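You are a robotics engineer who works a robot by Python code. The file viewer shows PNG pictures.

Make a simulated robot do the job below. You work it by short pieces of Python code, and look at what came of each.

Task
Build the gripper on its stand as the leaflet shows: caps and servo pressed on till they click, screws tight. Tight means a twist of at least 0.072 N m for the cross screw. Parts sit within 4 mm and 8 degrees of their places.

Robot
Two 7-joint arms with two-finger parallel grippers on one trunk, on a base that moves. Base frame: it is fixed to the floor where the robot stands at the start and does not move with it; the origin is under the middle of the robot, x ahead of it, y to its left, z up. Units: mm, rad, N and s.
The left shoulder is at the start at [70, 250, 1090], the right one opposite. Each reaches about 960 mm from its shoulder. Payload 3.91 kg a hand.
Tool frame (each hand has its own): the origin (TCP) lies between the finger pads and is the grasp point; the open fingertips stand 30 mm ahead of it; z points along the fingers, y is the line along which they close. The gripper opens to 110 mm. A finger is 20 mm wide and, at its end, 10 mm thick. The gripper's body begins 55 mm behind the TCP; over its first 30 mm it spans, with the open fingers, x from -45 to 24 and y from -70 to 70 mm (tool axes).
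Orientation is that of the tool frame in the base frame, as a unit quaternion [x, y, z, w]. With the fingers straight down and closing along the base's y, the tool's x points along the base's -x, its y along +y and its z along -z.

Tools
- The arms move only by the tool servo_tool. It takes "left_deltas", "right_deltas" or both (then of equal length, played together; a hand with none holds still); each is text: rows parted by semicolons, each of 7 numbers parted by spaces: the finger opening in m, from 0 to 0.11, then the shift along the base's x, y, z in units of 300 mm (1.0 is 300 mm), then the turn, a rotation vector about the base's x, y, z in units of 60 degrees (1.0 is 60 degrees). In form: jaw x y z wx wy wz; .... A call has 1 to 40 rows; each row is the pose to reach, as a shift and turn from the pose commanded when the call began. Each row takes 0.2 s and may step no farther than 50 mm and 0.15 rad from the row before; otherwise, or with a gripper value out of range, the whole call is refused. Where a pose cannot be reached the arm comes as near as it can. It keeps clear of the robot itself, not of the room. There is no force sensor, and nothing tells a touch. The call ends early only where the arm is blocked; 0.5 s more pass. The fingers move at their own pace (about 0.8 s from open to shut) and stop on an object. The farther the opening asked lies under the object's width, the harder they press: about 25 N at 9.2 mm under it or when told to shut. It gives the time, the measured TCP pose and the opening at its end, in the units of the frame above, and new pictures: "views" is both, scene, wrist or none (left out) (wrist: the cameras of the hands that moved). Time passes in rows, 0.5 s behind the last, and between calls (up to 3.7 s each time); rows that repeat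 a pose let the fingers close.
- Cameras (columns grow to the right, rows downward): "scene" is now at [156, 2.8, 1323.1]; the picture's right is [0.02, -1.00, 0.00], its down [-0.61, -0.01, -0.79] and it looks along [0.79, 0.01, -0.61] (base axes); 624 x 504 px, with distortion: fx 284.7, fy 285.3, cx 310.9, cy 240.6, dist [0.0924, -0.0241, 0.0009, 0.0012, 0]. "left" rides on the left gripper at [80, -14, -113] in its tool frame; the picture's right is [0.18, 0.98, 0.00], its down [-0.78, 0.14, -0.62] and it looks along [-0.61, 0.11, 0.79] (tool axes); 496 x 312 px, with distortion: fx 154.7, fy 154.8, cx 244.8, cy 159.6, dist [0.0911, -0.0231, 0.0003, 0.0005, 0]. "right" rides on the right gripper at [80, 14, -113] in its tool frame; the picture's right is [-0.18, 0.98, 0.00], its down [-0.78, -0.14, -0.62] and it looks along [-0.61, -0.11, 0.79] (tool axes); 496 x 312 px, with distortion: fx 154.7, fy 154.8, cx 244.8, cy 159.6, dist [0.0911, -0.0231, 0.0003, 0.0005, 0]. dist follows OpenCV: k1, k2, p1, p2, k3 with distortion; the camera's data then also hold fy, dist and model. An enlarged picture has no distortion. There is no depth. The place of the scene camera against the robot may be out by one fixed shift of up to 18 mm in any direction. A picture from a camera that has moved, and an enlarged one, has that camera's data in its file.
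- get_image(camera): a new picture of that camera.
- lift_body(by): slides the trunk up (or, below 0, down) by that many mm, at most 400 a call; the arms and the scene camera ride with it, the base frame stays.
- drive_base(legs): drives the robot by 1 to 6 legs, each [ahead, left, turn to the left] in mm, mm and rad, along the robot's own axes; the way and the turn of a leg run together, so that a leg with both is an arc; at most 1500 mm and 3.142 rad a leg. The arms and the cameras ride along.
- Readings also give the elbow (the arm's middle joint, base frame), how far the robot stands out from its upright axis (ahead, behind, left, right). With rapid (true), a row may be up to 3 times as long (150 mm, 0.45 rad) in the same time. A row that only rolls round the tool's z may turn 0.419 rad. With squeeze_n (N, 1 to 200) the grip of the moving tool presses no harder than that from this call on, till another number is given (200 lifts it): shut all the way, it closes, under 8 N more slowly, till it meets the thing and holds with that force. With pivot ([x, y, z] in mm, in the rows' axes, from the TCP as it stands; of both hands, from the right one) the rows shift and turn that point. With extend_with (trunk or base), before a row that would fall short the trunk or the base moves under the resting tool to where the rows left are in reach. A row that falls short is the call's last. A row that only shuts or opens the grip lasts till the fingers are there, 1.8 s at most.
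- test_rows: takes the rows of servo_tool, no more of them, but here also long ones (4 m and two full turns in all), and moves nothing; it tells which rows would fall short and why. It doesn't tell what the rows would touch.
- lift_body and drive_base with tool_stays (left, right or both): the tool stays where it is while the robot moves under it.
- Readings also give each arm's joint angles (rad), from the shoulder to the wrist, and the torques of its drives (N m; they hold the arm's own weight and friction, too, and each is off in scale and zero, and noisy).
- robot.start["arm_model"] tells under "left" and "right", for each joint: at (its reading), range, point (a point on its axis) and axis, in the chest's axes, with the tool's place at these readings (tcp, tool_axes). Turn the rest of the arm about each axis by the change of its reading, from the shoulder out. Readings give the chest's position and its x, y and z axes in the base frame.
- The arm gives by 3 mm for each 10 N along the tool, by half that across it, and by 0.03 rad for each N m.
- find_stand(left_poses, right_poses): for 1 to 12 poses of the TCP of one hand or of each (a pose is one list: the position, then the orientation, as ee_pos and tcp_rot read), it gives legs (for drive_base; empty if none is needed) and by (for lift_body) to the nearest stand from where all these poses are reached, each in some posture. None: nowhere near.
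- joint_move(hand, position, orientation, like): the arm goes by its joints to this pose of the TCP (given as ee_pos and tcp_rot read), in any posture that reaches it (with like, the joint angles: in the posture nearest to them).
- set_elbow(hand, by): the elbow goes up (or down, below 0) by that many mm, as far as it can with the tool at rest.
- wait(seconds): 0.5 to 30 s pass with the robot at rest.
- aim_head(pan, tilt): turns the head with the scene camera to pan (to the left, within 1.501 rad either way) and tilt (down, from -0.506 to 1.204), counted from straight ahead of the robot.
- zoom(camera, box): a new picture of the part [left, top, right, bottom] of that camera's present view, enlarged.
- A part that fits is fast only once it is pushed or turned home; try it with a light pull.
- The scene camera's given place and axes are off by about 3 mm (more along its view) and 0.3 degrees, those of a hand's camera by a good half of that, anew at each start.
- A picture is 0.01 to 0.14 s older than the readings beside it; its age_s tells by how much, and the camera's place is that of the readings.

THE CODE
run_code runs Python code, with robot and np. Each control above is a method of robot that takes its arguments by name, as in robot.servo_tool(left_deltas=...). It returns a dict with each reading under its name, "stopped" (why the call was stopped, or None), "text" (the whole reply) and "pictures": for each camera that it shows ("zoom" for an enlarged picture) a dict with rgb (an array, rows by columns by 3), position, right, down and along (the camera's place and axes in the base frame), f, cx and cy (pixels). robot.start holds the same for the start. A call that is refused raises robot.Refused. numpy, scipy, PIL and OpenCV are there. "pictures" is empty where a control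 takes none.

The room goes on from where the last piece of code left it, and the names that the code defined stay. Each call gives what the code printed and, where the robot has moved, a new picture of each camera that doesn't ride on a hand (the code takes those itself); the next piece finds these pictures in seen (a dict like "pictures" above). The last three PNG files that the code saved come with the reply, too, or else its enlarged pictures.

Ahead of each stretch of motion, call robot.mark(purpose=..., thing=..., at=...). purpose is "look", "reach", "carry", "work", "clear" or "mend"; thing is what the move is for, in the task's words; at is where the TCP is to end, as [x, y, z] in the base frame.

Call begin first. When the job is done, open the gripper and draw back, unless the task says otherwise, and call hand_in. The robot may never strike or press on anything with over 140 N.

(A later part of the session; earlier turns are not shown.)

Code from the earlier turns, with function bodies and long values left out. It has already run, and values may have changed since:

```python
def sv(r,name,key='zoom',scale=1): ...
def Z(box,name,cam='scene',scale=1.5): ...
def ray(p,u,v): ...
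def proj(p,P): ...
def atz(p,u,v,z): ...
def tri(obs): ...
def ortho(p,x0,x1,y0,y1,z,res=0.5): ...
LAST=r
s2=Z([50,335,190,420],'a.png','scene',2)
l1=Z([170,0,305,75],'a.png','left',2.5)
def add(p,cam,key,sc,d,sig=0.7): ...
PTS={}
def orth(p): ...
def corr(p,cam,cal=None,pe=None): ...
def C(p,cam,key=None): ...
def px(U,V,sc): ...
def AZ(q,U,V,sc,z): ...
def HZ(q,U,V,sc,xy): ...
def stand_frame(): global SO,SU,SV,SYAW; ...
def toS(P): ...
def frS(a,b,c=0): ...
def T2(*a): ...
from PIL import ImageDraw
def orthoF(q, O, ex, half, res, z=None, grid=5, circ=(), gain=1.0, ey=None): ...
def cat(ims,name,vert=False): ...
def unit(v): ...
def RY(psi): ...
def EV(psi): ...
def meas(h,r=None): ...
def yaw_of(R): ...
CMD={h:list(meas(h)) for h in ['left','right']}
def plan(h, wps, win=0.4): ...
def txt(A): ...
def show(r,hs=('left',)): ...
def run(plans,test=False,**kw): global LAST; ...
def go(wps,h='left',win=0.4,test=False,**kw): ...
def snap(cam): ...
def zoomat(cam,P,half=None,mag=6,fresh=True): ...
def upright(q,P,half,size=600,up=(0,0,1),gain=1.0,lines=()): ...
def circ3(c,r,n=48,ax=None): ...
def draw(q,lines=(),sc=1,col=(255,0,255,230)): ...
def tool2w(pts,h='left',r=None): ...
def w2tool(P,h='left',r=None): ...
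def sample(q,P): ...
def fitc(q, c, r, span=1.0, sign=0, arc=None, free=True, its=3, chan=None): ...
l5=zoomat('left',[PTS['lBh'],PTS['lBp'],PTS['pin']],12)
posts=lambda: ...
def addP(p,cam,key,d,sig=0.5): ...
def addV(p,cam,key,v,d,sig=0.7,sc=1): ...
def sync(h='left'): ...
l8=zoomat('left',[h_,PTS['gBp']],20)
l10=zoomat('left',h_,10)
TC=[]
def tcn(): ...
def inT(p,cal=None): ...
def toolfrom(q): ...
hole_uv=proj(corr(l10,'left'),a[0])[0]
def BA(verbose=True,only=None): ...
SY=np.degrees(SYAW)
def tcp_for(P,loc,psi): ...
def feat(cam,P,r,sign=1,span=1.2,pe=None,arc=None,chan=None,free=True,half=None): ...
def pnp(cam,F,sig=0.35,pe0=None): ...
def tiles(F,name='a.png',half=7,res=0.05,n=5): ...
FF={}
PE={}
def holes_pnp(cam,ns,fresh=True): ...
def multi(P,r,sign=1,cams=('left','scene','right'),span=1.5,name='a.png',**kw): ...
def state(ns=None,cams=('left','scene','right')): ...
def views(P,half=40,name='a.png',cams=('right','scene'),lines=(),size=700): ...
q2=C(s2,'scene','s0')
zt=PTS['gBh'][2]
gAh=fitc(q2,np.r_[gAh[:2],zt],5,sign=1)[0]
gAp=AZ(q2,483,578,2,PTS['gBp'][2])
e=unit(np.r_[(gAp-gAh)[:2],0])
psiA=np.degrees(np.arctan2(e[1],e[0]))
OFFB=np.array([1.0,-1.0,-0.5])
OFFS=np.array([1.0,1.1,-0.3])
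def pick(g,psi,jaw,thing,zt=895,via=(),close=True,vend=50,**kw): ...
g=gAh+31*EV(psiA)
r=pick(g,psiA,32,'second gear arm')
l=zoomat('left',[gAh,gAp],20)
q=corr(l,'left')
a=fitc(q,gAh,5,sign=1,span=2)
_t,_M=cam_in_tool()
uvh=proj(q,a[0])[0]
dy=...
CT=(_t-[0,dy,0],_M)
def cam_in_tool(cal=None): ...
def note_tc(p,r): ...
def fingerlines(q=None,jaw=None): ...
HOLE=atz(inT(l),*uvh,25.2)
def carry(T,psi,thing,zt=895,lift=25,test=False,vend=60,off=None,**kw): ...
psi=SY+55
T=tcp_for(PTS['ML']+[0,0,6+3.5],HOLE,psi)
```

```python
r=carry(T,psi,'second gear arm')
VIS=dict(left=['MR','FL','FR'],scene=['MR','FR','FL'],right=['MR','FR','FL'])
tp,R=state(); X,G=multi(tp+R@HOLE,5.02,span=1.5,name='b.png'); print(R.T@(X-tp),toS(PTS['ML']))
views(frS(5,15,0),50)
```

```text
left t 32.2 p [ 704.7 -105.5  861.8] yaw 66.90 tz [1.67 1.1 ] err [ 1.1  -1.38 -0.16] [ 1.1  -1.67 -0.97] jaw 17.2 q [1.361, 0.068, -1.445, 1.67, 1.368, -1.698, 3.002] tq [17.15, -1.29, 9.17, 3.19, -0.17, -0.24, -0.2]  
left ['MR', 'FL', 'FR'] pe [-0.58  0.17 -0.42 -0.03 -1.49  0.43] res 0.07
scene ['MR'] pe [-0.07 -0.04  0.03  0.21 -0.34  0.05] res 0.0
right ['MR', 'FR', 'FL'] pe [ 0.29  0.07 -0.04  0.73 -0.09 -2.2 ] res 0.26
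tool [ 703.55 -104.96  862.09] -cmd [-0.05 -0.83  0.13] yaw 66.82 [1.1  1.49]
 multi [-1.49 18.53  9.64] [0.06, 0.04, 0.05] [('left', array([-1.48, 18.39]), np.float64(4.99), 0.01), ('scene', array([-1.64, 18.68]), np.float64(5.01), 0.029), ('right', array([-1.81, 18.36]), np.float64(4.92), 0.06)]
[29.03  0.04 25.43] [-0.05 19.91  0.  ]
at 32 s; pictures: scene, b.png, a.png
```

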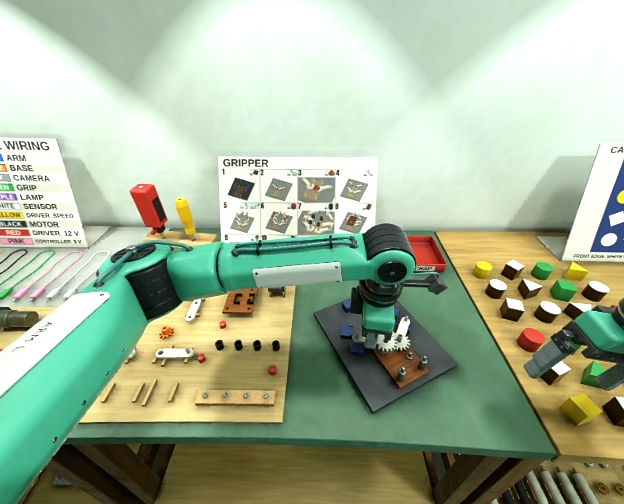

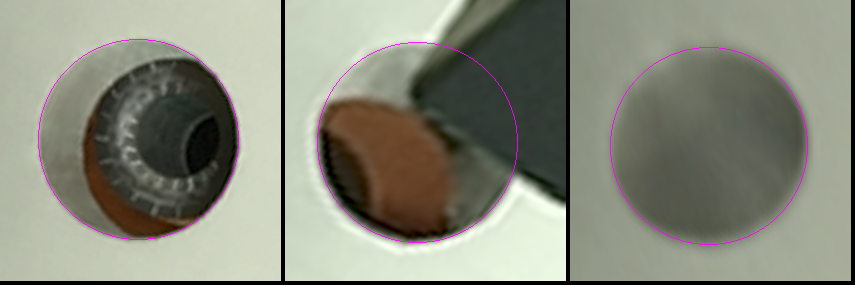

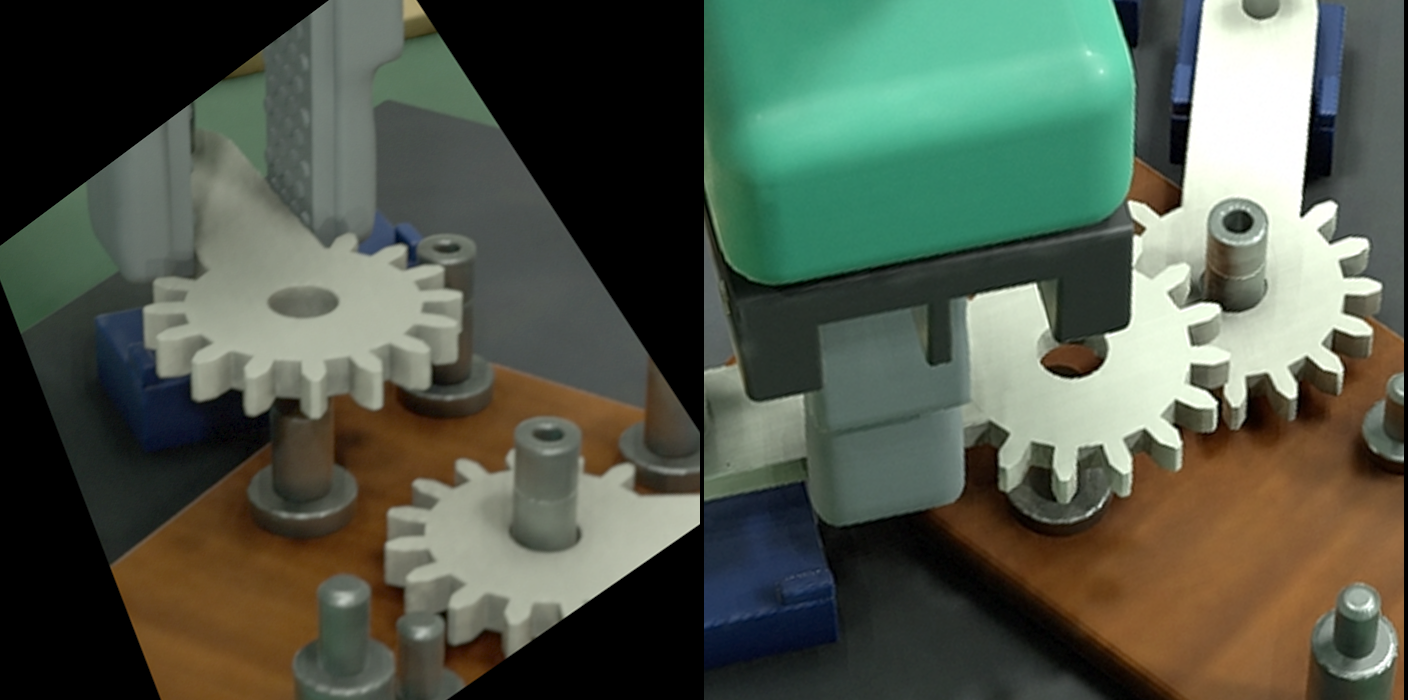

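```python
HOLE=R.T@(X-tp)
def enter(X,P,dz,thing):
    d=np.array(P)-X; robot.mark(purpose='carry',thing=thing,at=(CMD['left'][0]+[d[0],d[1],dz]).tolist())
    return go([dict(d=[d[0],d[1],dz*0.25],v=8),dict(d=[0,0,dz*0.75],v=10)],win=0.2)
r=enter(X,PTS['ML'],-5.3,'second gear arm')
tp,R=state(); X,G=multi(tp+R@HOLE,5.02,span=1.0,cams=('left','right')); print(R.T@(X-tp))
```

```text
left t 33.3 p [ 703.8 -102.   858.2] yaw 66.84 tz [1.67 1.1 ] err [-0.91  0.48  1.54] [ 1.1  -1.67 -2.07] jaw 17.2 q [1.354, 0.075, -1.449, 1.676, 1.361, -1.695, 3.0] tq [16.76, -0.85, 8.01, 2.78, -0.41, -0.06, -0.14]  
left ['MR', 'FL', 'FR'] pe [-0.31  0.41 -0.81 -0.54 -0.39 -0.29] res 0.09
scene ['MR'] pe [-0.05 -0.02  0.02  0.14 -0.27  0.04] res 0.0
right ['MR', 'FR'] pe [ 0.28 -0.07  0.23  1.03  0.06 -0.95] res 0.24
tool [ 704.29 -102.52  858.2 ] -cmd [-0.42 -0.04  1.54] yaw 66.85 [1.6  0.83]
 multi [-0.24 20.66  5.92] [0.06, 0.06] [('left', array([-0.2 , 20.66]), np.float64(5.0), 0.009), ('right', array([-0.  , 20.89]), np.float64(4.91), 0.072)]
[29.09  0.   25.28]
at 33 s; pictures: scene, a.png
```

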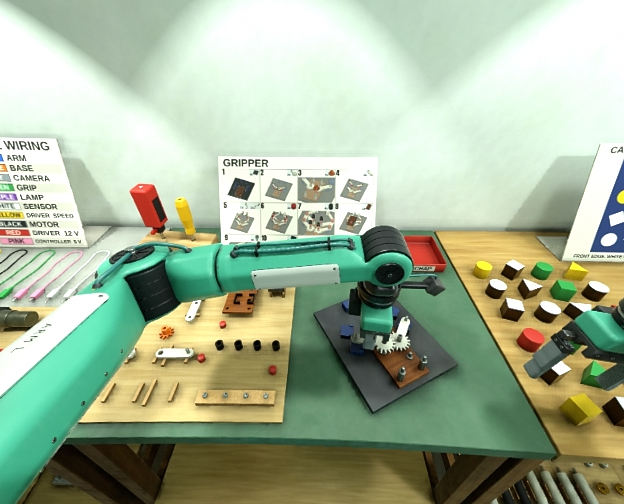

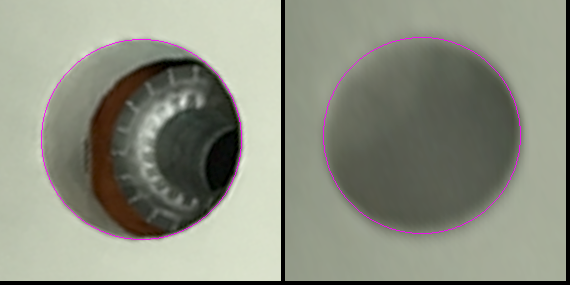

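```python
def slide(X,P,thing,dz=0,k=1.1):
    d=(np.array(P)-X)*k; d[2]=dz; robot.mark(purpose='work',thing=thing,at=(CMD['left'][0]+d).tolist())
    return go([dict(d=d,v=5)],win=0.2)
r=slide(X,PTS['ML'],'second gear arm onto its post')
tp,R=state(); X,G=multi(tp+R@HOLE,5.02,span=1.0,cams=('left','right')); print(R.T@(X-tp))
```

```text
left t 33.9 p [ 704.4 -103.1  856.8] yaw 66.84 tz [0.57 2.77] err [-0.68  0.14  0.14] [ 2.77 -0.56 -2.07] jaw 17.2 q [1.354, 0.073, -1.45, 1.669, 1.361, -1.695, 2.997] tq [18.41, -1.39, 8.04, 2.63, -0.18, -0.24, -0.15]  
left ['MR', 'FL', 'FR'] pe [-0.52  0.81 -0.63 -0.9  -1.31  0.2 ] res 0.1
scene ['MR'] pe [-0.07 -0.02  0.03  0.15 -0.38  0.07] res 0.0
right ['MR', 'FL'] pe [ 0.35 -0.12 -0.02  0.59 -0.06 -1.63] res 0.14
tool [ 705.04 -103.57  856.94] -cmd [-0.04 -0.32  0.28] yaw 66.83 [1.82 2.43]
 multi [ 0.3  19.6   4.49] [0.08, 0.08] [('left', array([ 0.33, 19.54]), np.float64(4.99), 0.012), ('right', array([ 0.34, 19.72]), np.float64(4.92), 0.075)]
[29.01  0.04 25.4 ]
at 34 s; pictures: scene, a.png
```

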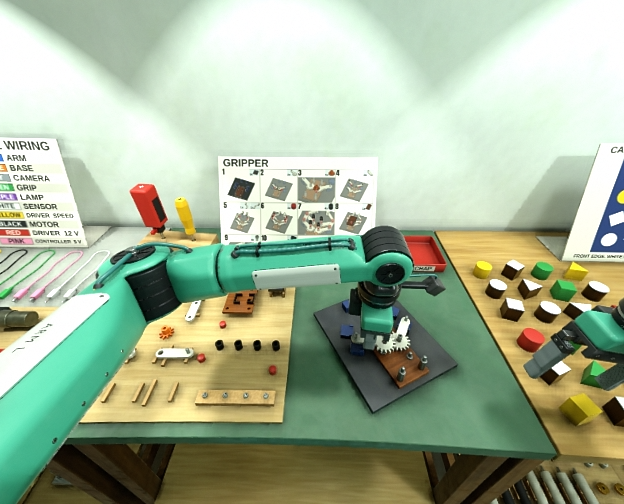

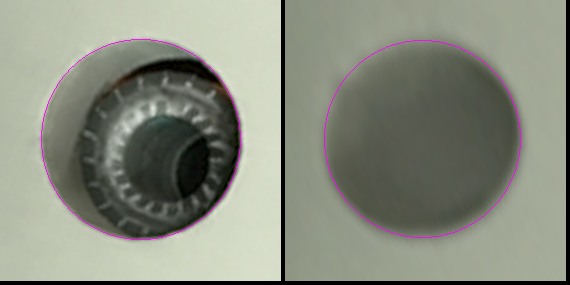

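```python
l=zoomat('left',[frS(0,20,4),frS(0,-20,-16)],25); q=corr(l,'left',None,PE['left'])
A=orthoF(q,frS(0,0,-16),SU,(25,30),0.1); B=orthoF(q,frS(0.3,-0.3,4.5),SU,(25,30),0.1)
cat([B,A],'a.png')
```

```text
at 34 s; pictures: a.png
```

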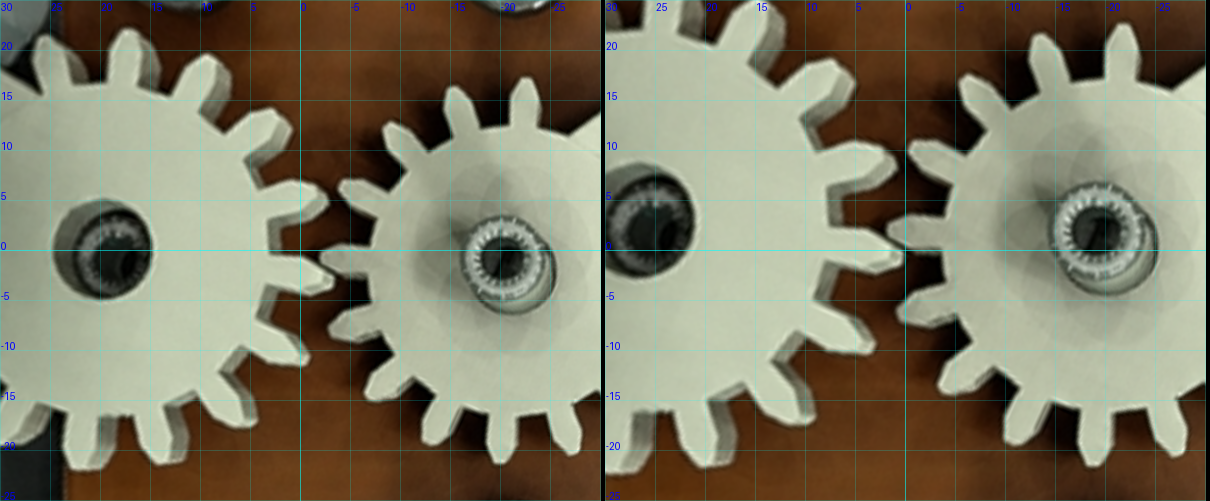

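```python
def lower(X,P,dz,thing,k=0.6,v=25):
    d=(np.array(P)-X)*k; d[2]=dz; robot.mark(purpose='carry',thing=thing,at=(CMD['left'][0]+d).tolist())
    return go([dict(d=d,v=v)])
r=lower(X,PTS['ML'],-18.6,'second gear arm')
VIS=dict(left=['ML','MR','FL','FR'],scene=['MR'],right=['ML','MR','FR'])
tp,R=state(); print(toS(tp+R@HOLE)); views(frS(5,15,-12),45,cams=('right','left'))
```

```text
left t 35.3 p [ 705.2 -101.9  837.1] yaw 66.90 tz [1.67 1.1 ] err [ 0.36  1.21 -0.96] [ 1.1  -1.67 -0.97] jaw 17.2 q [1.328, 0.077, -1.47, 1.667, 1.332, -1.672, 2.991] tq [17.16, -0.83, 8.24, 3.35, -0.07, -0.32, -0.04]  
left ['ML', 'MR', 'FL', 'FR'] pe [ 0.58  0.62 -0.69 -0.37  0.7   1.37] res 0.23
scene ['MR'] pe [-0.07 -0.03  0.03  0.17 -0.34  0.06] res 0.0
right ['MR'] pe [ 0.05 -0.31 -0.08  0.64  0.24 -0.53] res 0.01
tool [ 704.83 -102.8   838.95] -cmd [-0.01  0.31  0.89] yaw 66.84 [1.03 2.49]
[  0.22  20.4  -13.52]
at 35 s; pictures: scene, a.png
```

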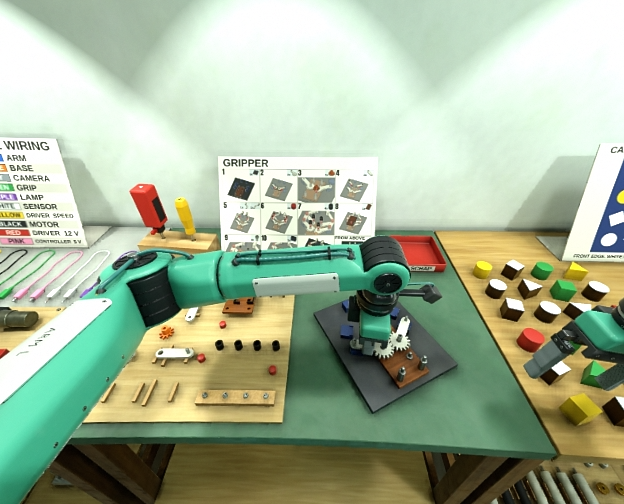

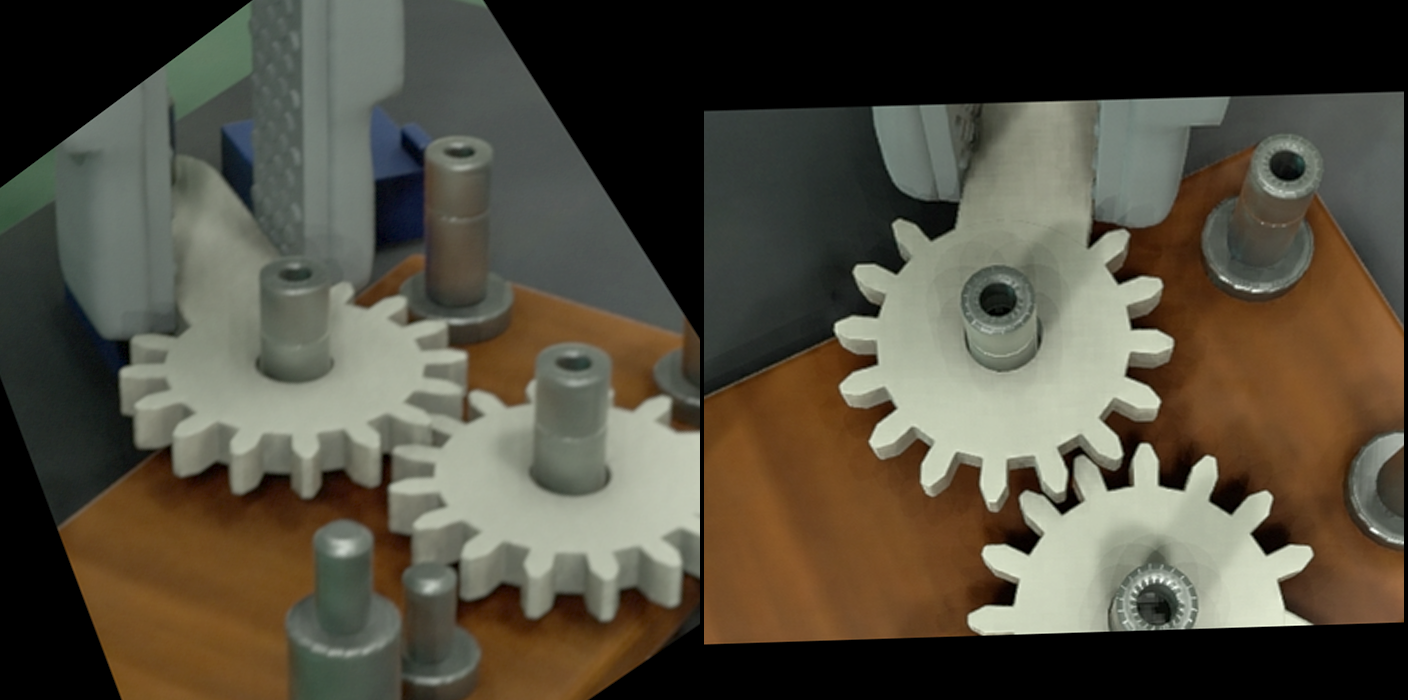

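```python
robot.mark(purpose='clear',thing='second gear arm',at=(CMD['left'][0]+[0,0,45]).tolist())
r=go([dict(jaw=24,hold=0.3),dict(d=[0,0,45],v=100)],win=0.2)
tp,R=state()
l=zoomat('left',[frS(0,20,-16),frS(0,-20,-16),frS(-32,-20,-16)],25); q=corr(l,'left',None,PE['left'])
A=orthoF(q,frS(-10,0,-16),SU,(45,50),0.1)
def teeth(q,c,r,n,arc=(0,360),chan=(1,1,1)):
    t=np.radians(np.linspace(arc[0],arc[1],720,endpoint=False)); S=sample(q,(np.array(c)+r*np.stack([np.cos(t),np.sin(t),0*t],1))[None])[0]@np.array(chan,float)
    return np.degrees(np.angle(((S-S.mean())*np.exp(1j*n*t)).sum()))/n
print('gear R phase rel u',(teeth(q,frS(0,-20,-16),19.5,16,(SY+135,SY+270))-SY)%22.5)
ql1=C(l1,'left','l0'); ql5=C(l5,'left','l1')
for z in (792,793,794): print(z,teeth(ql1,np.r_[PTS['pin'][:2],z],12.5,10,chan=(1,-1,0)))
B=orthoF(ql1,PTS['pin'],[1,0,0],20,0.09,z=793); Cc=orthoF(ql5,PTS['pin'],[1,0,0],20,0.09,z=793)
cat([A,cat([B,Cc],None,True)],'a.png')
print(fitc(ql5,PTS['pin'],3,sign=1),fitc(ql1,PTS['pin'],3,sign=1))
views(frS(5,15,-12),55,name='b.png')
```

```text
left t 37.1 p [ 705.5 -102.3  882. ] yaw 67.00 tz [-6.08  5.57] err [ 0.66  0.81 -1.06] [5.57 6.08 0.7 ] jaw 23.8 q [1.388, 0.072, -1.421, 1.67, 1.403, -1.726, 3.002] tq [17.82, -1.28, 8.18, 2.6, -0.08, -0.33, -0.06]  
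left ['ML', 'MR', 'FL', 'FR'] pe [-0.14  0.18 -0.54  0.29 -1.22  2.01] res 0.19
scene ['MR'] pe [-0.06 -0.06  0.04  0.33 -0.31  0.  ] res 0.0
right ['ML', 'MR', 'FR'] pe [ 0.29 -0.05  0.18  1.17  0.01 -0.66] res 0.24
tool [ 705.66 -102.73  883.6 ] -cmd [0.82 0.38 0.54] yaw 66.83 [-4.51  6.71]
gear R phase rel u 19.51222163639475
792 15.70395370655684
793 15.722911627259217
794 15.738580991796422
(array([853.62, 298.93, 806.04]), np.float64(3.35), 0.014) (array([853.68, 298.78, 806.04]), np.float64(3.26), 0.029)
at 37 s; pictures: scene, a.png, b.png
```

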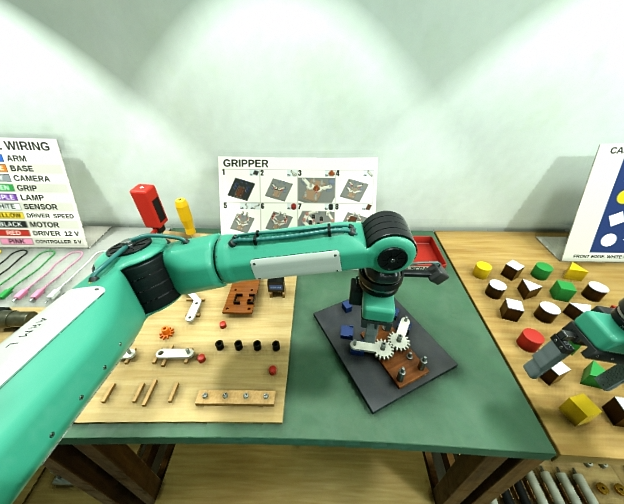

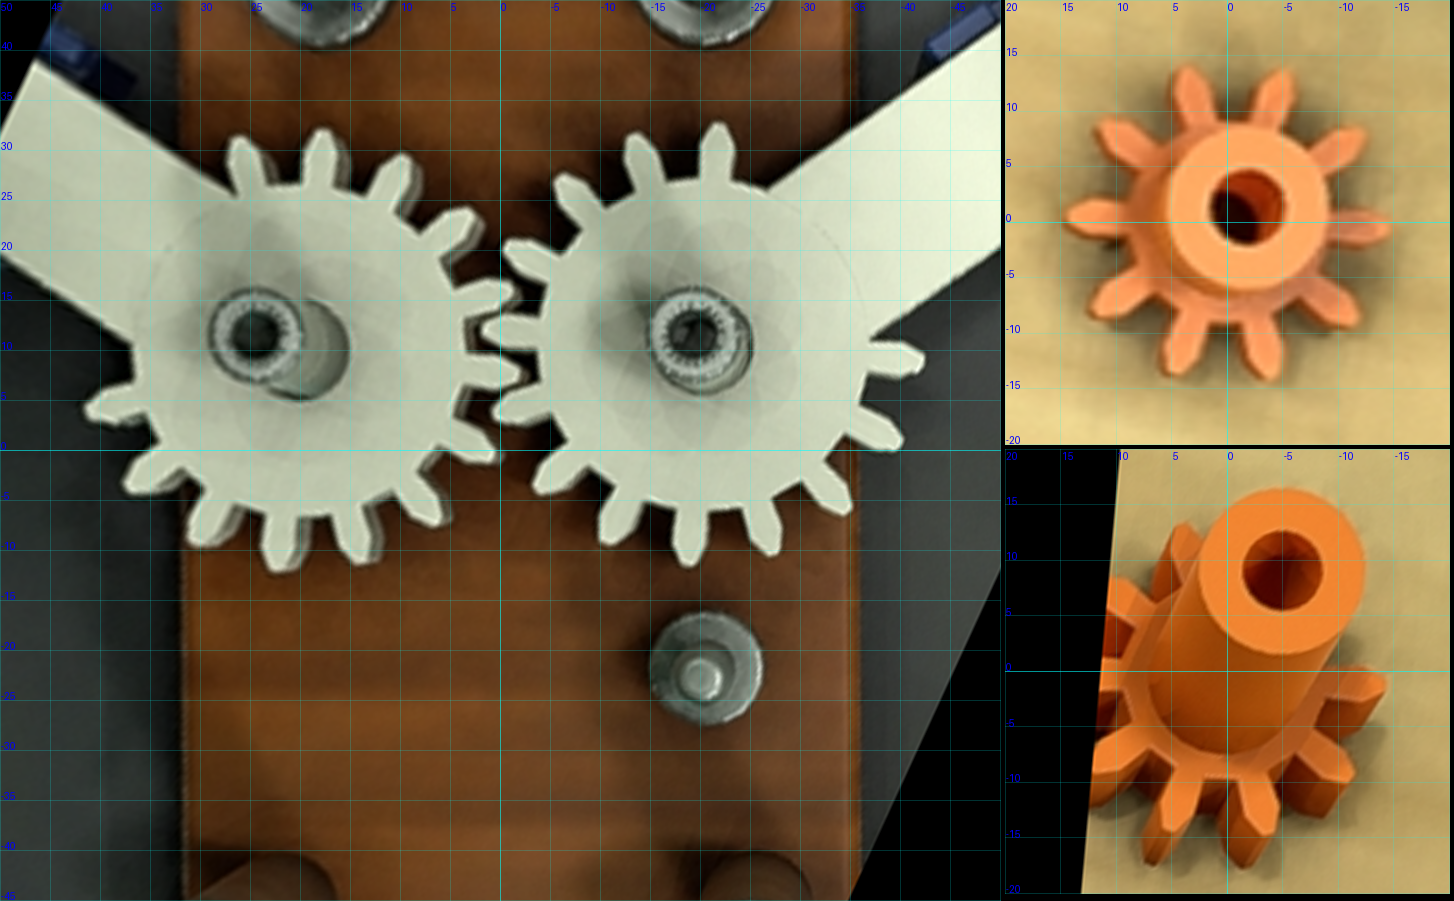

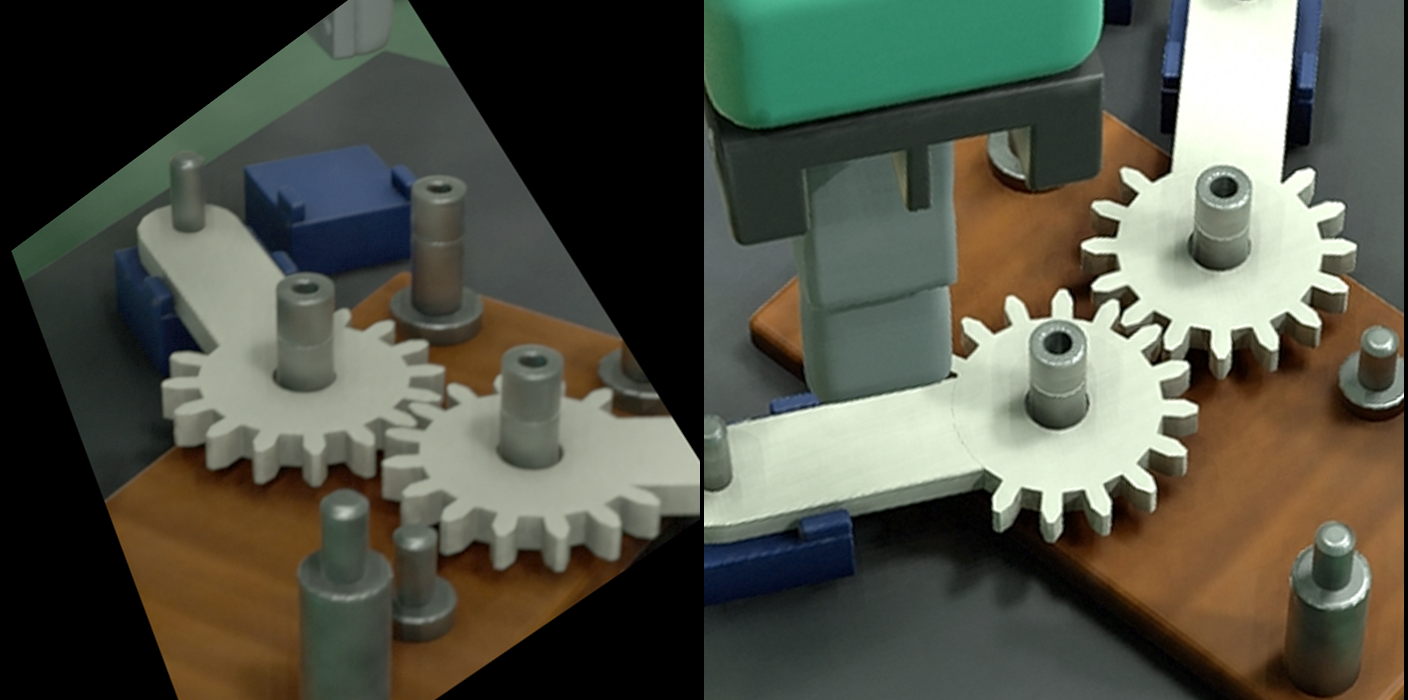

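```python
g=np.r_[853.6,298.9,827.0]
r=pick(g,-7.1,28,'pinion')
l=zoomat('left',g-[0,0,25],14); q=corr(l,'left')
a=fitc(q,np.r_[g[:2],806.04],3.35,sign=1,span=2); tp,R=toolfrom(q); print(a,R.T@(a[0]-tp),tp,yaw_of(R))
draw(q,fingerlines(q)+[circ3(a[0],3.35),circ3(a[0],7),circ3(a[0]-[0,0,13],14.6)],2.5).save('a.png')
```

```text
left t 42.8 p [853.9 300.6 828.1] yaw -7.22 tz [0.13 2.  ] err [1.3 0.7 0.6] [ 2.   -0.12 -2.17] jaw 12.6 q [1.278, 1.068, -1.4, 1.96, 1.405, -1.541, 1.016] tq [13.69, 2.21, 7.92, 2.13, -0.27, -0.16, -0.06]  
(array([853.38, 300.3 , 806.04]), np.float64(3.32), 0.069) [-1.05  0.05 21.88] [852.31 300.34 827.92] -7.187676538291582
at 43 s; pictures: scene, a.png
```

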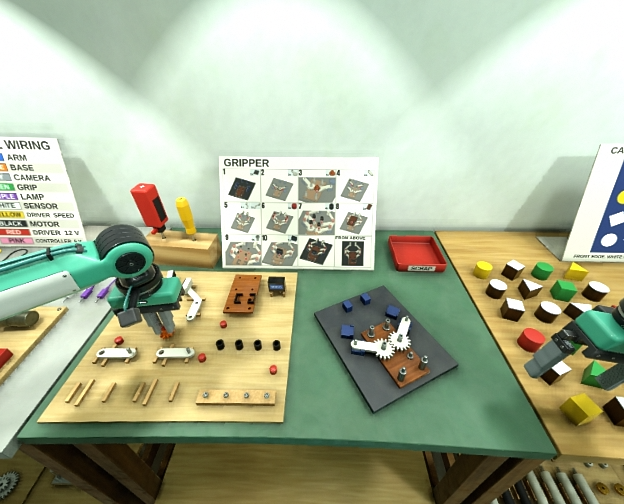

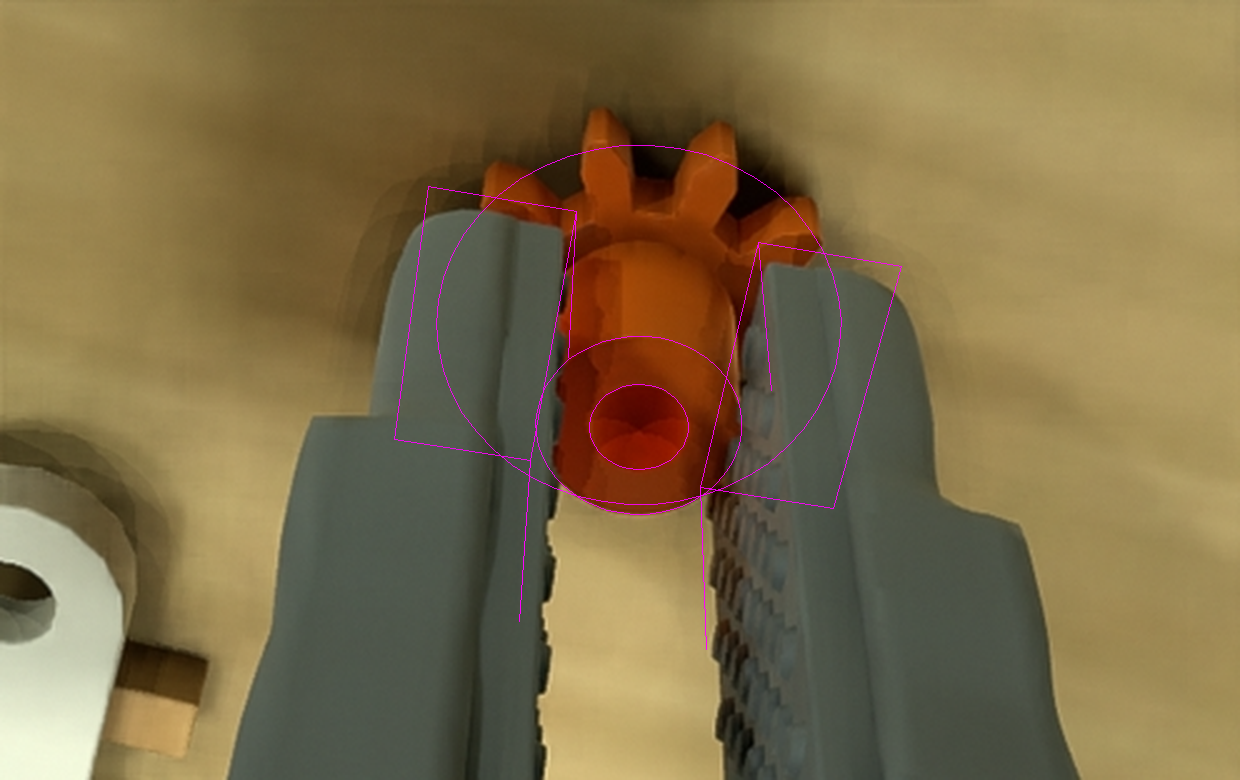

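```python
HOLE=R.T@(a[0]-tp); PPn=frS(-32.55,-20.03,-11.2); print(toS(PTS['PP']))
OFFS=np.array([0.6,0.8,0.3]); psi=SY
T=tcp_for(PPn+[0,0,3+19],HOLE,psi)
r=carry(T,psi,'pinion')
VIS=dict(left=['ML','FL'],scene=['ML','FL'],right=['ML'])
tp,R=state(); X=tp+R@HOLE; print(toS(X))
ln=[circ3(X,3.35),circ3(X,7),circ3(X-[0,0,13],7),circ3(X-[0,0,13],14.6),circ3(X-[0,0,19],14.6),circ3(PPn-[0,0,1],3)]
views(X-[0,0,15],28,lines=ln); views(X-[0,0,15],40,name='b.png',cams=('left',),lines=ln,size=900)
```

```text
[-32.56 -19.95 -11.19]
left t 47.3 p [ 668.3 -176.4  859.4] yaw 11.82 tz [-0.82  7.95] err [0.2  0.41 0.06] [ 7.95  0.83 -2.42] jaw 12.6 q [1.4, -0.126, -1.489, 1.496, 1.393, -1.665, 2.072] tq [17.74, -1.14, 8.82, 3.17, -0.15, -0.23, -0.08]  
Traceback (most recent call last):
  File "code44", line 6, in <module>
    tp,R=state(); X=tp+R@HOLE; print(toS(X))
         ~~~~~^^
  File "code32", line 3, in state
    for c in cams: holes_pnp(c,ns[c])
                   ~~~~~~~~~^^^^^^^^^
  File "code28", line 4, in holes_pnp
    pe,res=pnp(cam,F); print(cam,[a['n'] for a in F],'pe',pe,'res',np.abs(res).max().round(2)); PE[cam]=pe; FF[cam]=F; return pe
                                                                   ~~~~~~~~~~~~~~~^^
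ValueError: zero-size array to reduction operation maximum which has no identity
at 47 s; pictures: scene, 285_zoom.png, 286_zoom.png
```

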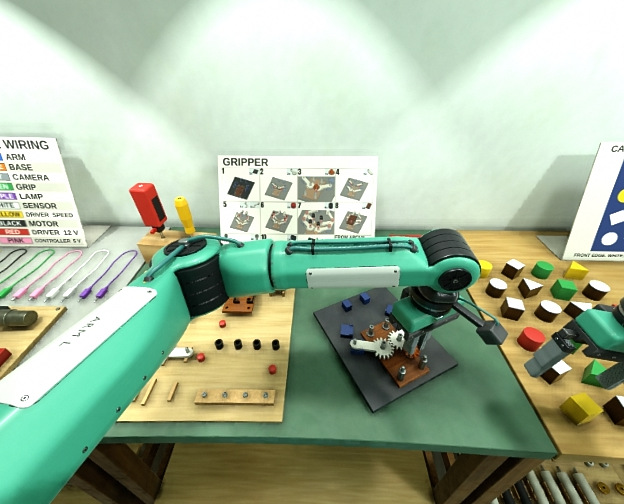

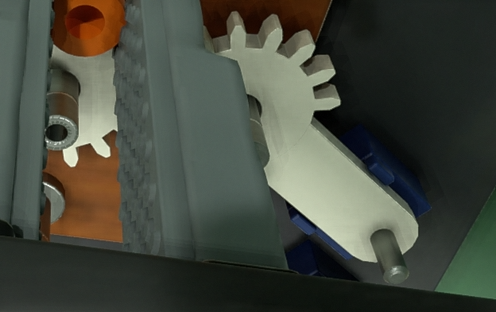

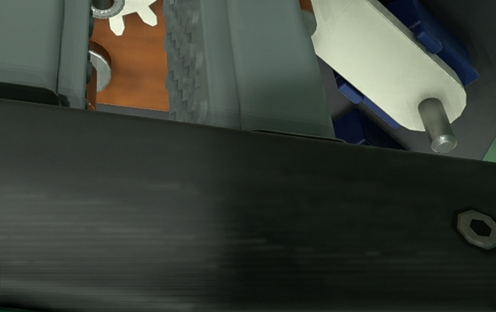

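```python
def holes_pnp(cam,ns,fresh=True):
    if fresh: snap(cam)
    F=[]
    for n in ns:
        try:
            if n[0] in 'MF': a=dict(feat(cam,PTS[n],2.22,1,span=1.5),n=n); ok=abs(a['r']-2.2)<0.25 and a['e']<0.15
            else: a=dict(feat(cam,PTS[n],1.75,0,span=1.0,half=6),n=n,sig=0.7); ok=abs(a['r']-1.75)<0.3 and a['e']<0.12
        except Exception as ex: ok=False
        if ok: F.append(a)
    FF[cam]=F
    if not F: print(cam,'no marks'); PE[cam]=PE[cam] if cam!='left' else np.zeros(6); return
    pe,res=pnp(cam,F); print(cam,[a['n'] for a in F],'pe',pe,'res',np.abs(res).max().round(2)); PE[cam]=pe
VIS=dict(left=['MR','NL','NR'],scene=['ML','FL','FR'],right=['ML','MR','FL','FR'])
tp,R=state(); X=tp+R@HOLE; print(toS(X)); tiles(FF['left'],'c.png')
ln=[circ3(X,3.35),circ3(X,7),circ3(X-[0,0,13],7),circ3(X-[0,0,13],14.6),circ3(X-[0,0,19],14.6),circ3(PPn-[0,0,1],3)]
views(X-[0,0,15],28,lines=ln); views(X-[0,0,15],40,name='b.png',cams=('left',),lines=ln,size=900)
```

```text
left ['MR'] pe [ 0.4  -0.26  0.01  0.38  0.57  0.01] res 0.01
scene ['ML', 'FL', 'FR'] pe [-0.09 -0.19  0.01  0.31 -0.19  0.62] res 0.26
right ['FR'] pe [ 0.01 -0.29 -0.02  0.62  0.06 -0.55] res 0.01
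tool [ 668.02 -176.69  860.62] -cmd [-0.08  0.12  1.28] yaw 11.77 [-1.65  9.63]
[-33.35 -20.34  11.78]
at 47 s; pictures: c.png, a.png, b.png
```

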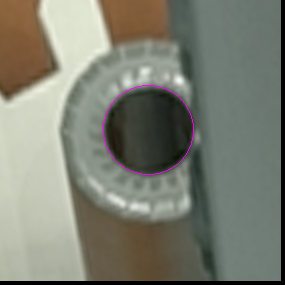

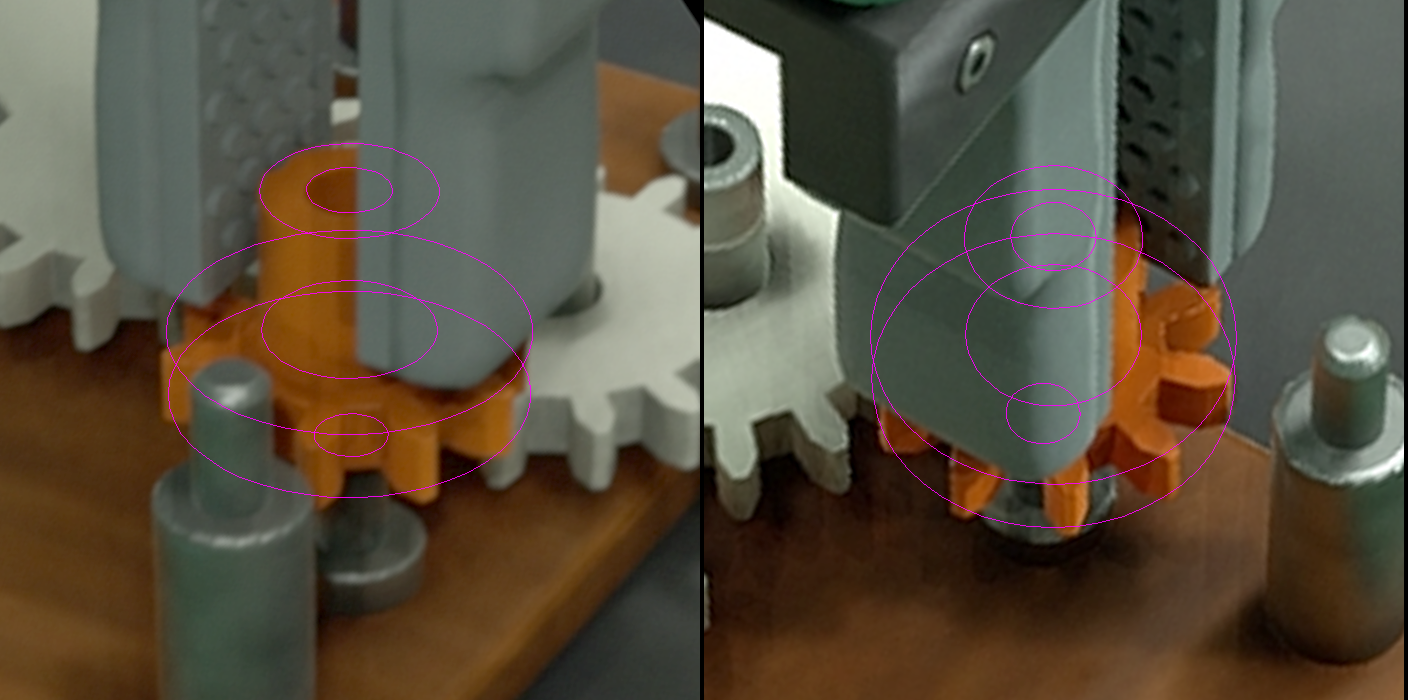

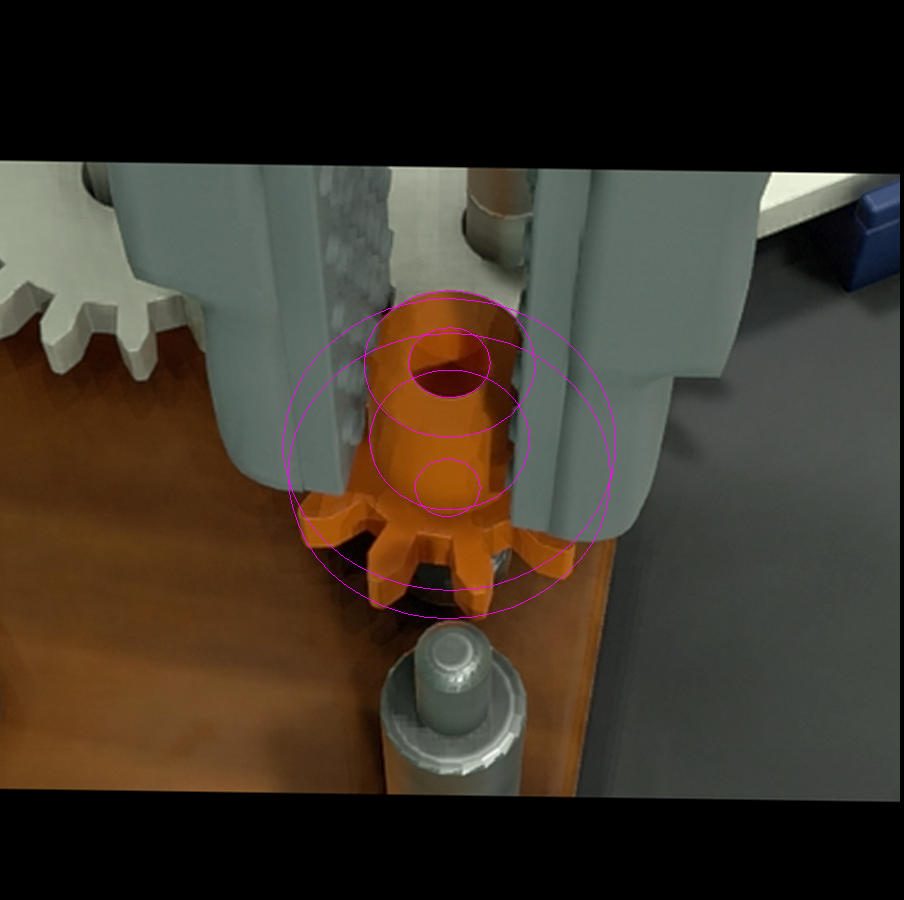

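```python
l=zoomat('left',X-[0,0,13],16); q=corr(l,'left',None,PE['left'])
c=X-[0,0,13.3]
I=orthoF(q,c,SU,18,0.05); D=ImageDraw.Draw(I)
for k in range(10):
    t=np.radians(22.8+36*k); D.line([360,360,360-np.sin(t)*300,360-np.cos(t)*300],fill=(0,255,0))
I.save('a.png')
```

```text
at 47 s; pictures: a.png
```

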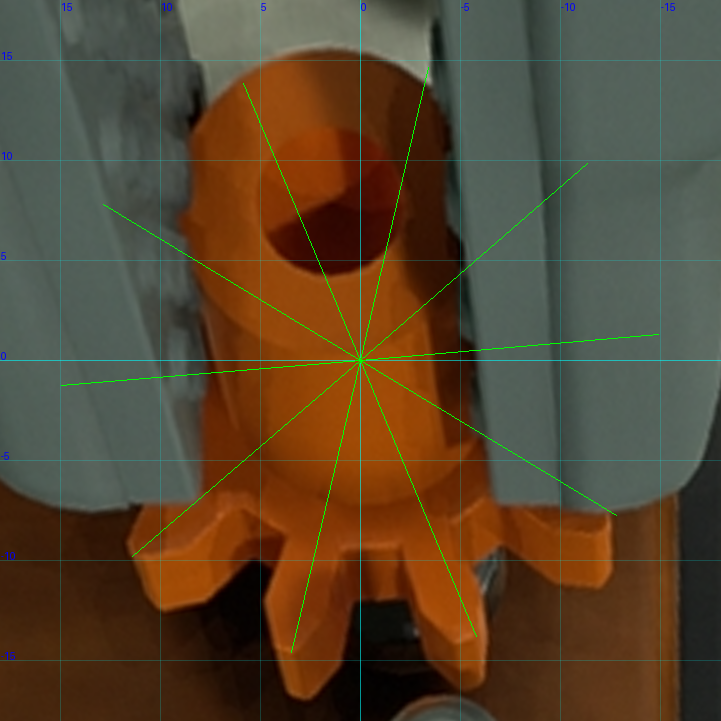

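```python
d=SU*0.7+SV*0.0
robot.mark(purpose='carry',thing='pinion',at=(CMD['left'][0]+d+[0,0,-8]).tolist())
r=go([dict(d=d+[0,0,-1.5],v=8),dict(d=[0,0,-6.5],v=12)],win=0.2)
VIS=dict(left=['MR','ML'],scene=['ML','FL'],right=['ML','MR','FL','FR'])
tp,R=state(); X=tp+R@HOLE; print(toS(X))
ln=[circ3(X,3.35),circ3(X,7),circ3(X-[0,0,13],14.6),circ3(X-[0,0,19],14.6)]
views(X-[0,0,15],28,lines=ln)
```

```text
left t 48.5 p [ 668.3 -176.3  851.6] yaw 11.82 tz [-0.82  7.95] err [-0.48  0.36  0.26] [ 7.95  0.83 -2.42] jaw 12.6 q [1.388, -0.124, -1.499, 1.492, 1.382, -1.655, 2.068] tq [17.75, -1.53, 7.92, 2.93, -0.29, -0.27, -0.07]  
left ['MR'] pe [-0.32  0.57 -0.02 -0.76 -0.44 -0.01] res 0.02
scene ['ML', 'FL'] pe [-0.04 -0.12 -0.11  0.41 -0.54 -0.43] res 0.15
right ['FR'] pe [ 0.01 -0.3  -0.02  0.65  0.05 -0.57] res 0.01
tool [ 669.32 -176.12  851.42] -cmd [0.54 0.54 0.08] yaw 11.75 [-0.56  9.07]
[-31.93 -20.08   2.58]
at 49 s; pictures: scene, a.png
```

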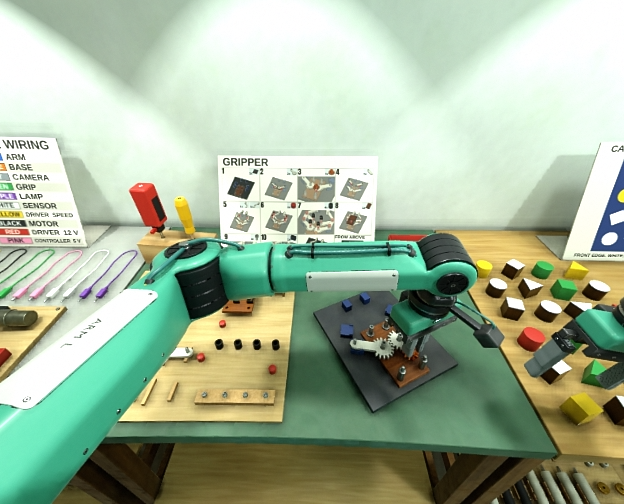

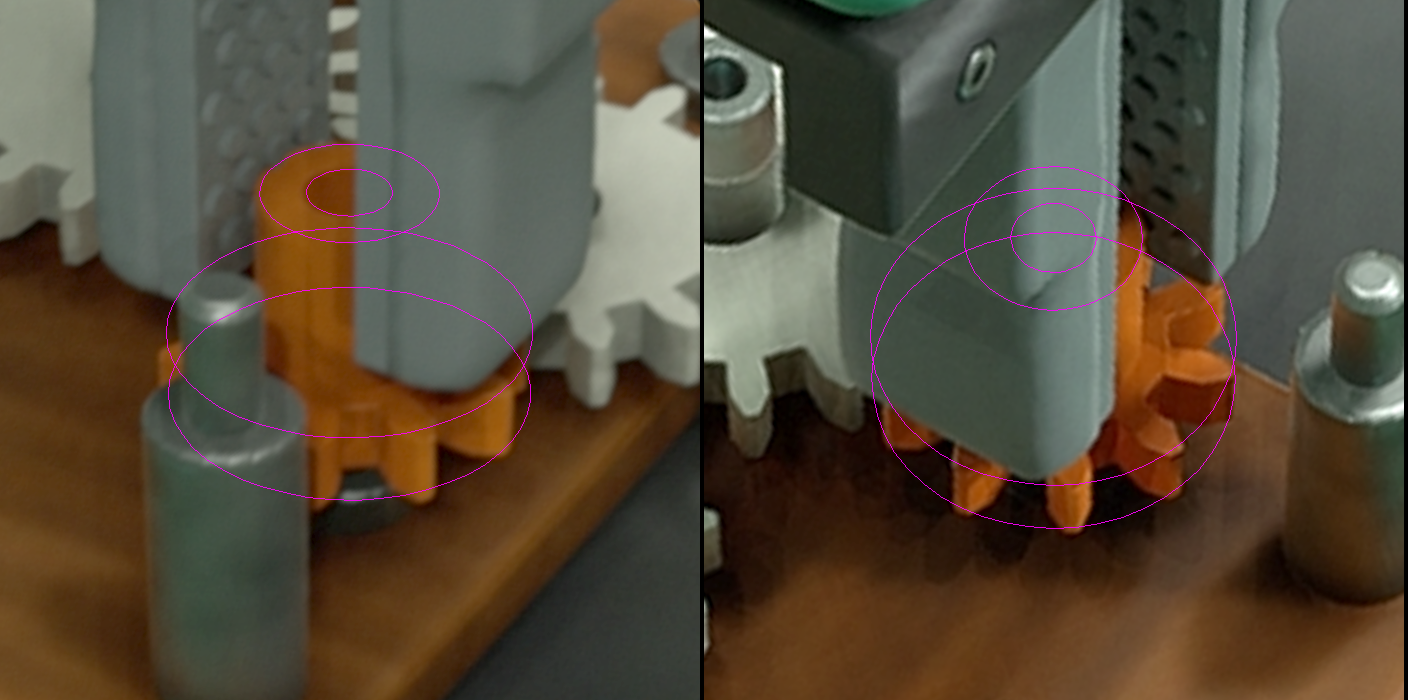

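```python
robot.mark(purpose='carry',thing='pinion',at=(CMD['left'][0]+[0,0,-6.2]).tolist())
r=go([dict(d=-0.2*SU+[0,0,-6.2],v=12)],win=0.2)
tp,R=state(cams=('left',)); print(toS(tp+R@HOLE))
robot.mark(purpose='clear',thing='pinion',at=(CMD['left'][0]+[0,0,45]).tolist())
r=go([dict(jaw=21,hold=0.3),dict(d=[0,0,45],v=100)],win=0.2)
tp,R=state(); X=frS(-32.55,-20,-3)
ln=[circ3(X,3.35),circ3(X,7),circ3(X-[0,0,13],14.6)]
views(X-[0,0,12],35,lines=ln)
```

```text
left t 49.5 p [ 669.9 -176.2  845.8] yaw 11.93 tz [-0.83  7.95] err [1.31 0.51 0.66] [ 7.95  0.83 -0.43] jaw 12.6 q [1.381, -0.126, -1.504, 1.487, 1.375, -1.649, 2.066] tq [17.0, -2.42, 7.03, 2.69, -0.09, 0.0, -0.08]  
left ['MR', 'ML'] pe [ -0.15   0.76   1.62  -0.2   -0.85 -28.65] res 0.69
tool [ 670.38 -176.57  844.46] -cmd [ 1.79  0.13 -0.68] yaw 13.08 [ 5.26 -7.43]
[-30.95 -21.09  -4.37]
left t 51.4 p [ 668.  -175.8  890.4] yaw 11.82 tz [-4.6   5.55] err [-0.59  0.91  0.26] [ 5.55  4.6  -2.42] jaw 20.7 q [1.431, -0.127, -1.454, 1.499, 1.424, -1.695, 2.077] tq [18.23, -1.68, 8.61, 2.57, -0.01, -0.38, -0.02]  
left no marks
scene ['ML', 'FL'] pe [-0.03 -0.08  0.02  0.16 -0.53 -0.47] res 0.09
right ['ML', 'MR', 'FL', 'FR'] pe [ 0.52  0.02  0.57  1.    0.42 -1.5 ] res 0.26
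tool [ 668.58 -177.24  887.74] -cmd [-0.01 -0.53 -2.4 ] yaw 11.95 [-3.28  5.46]
at 51 s; pictures: scene, a.png
```

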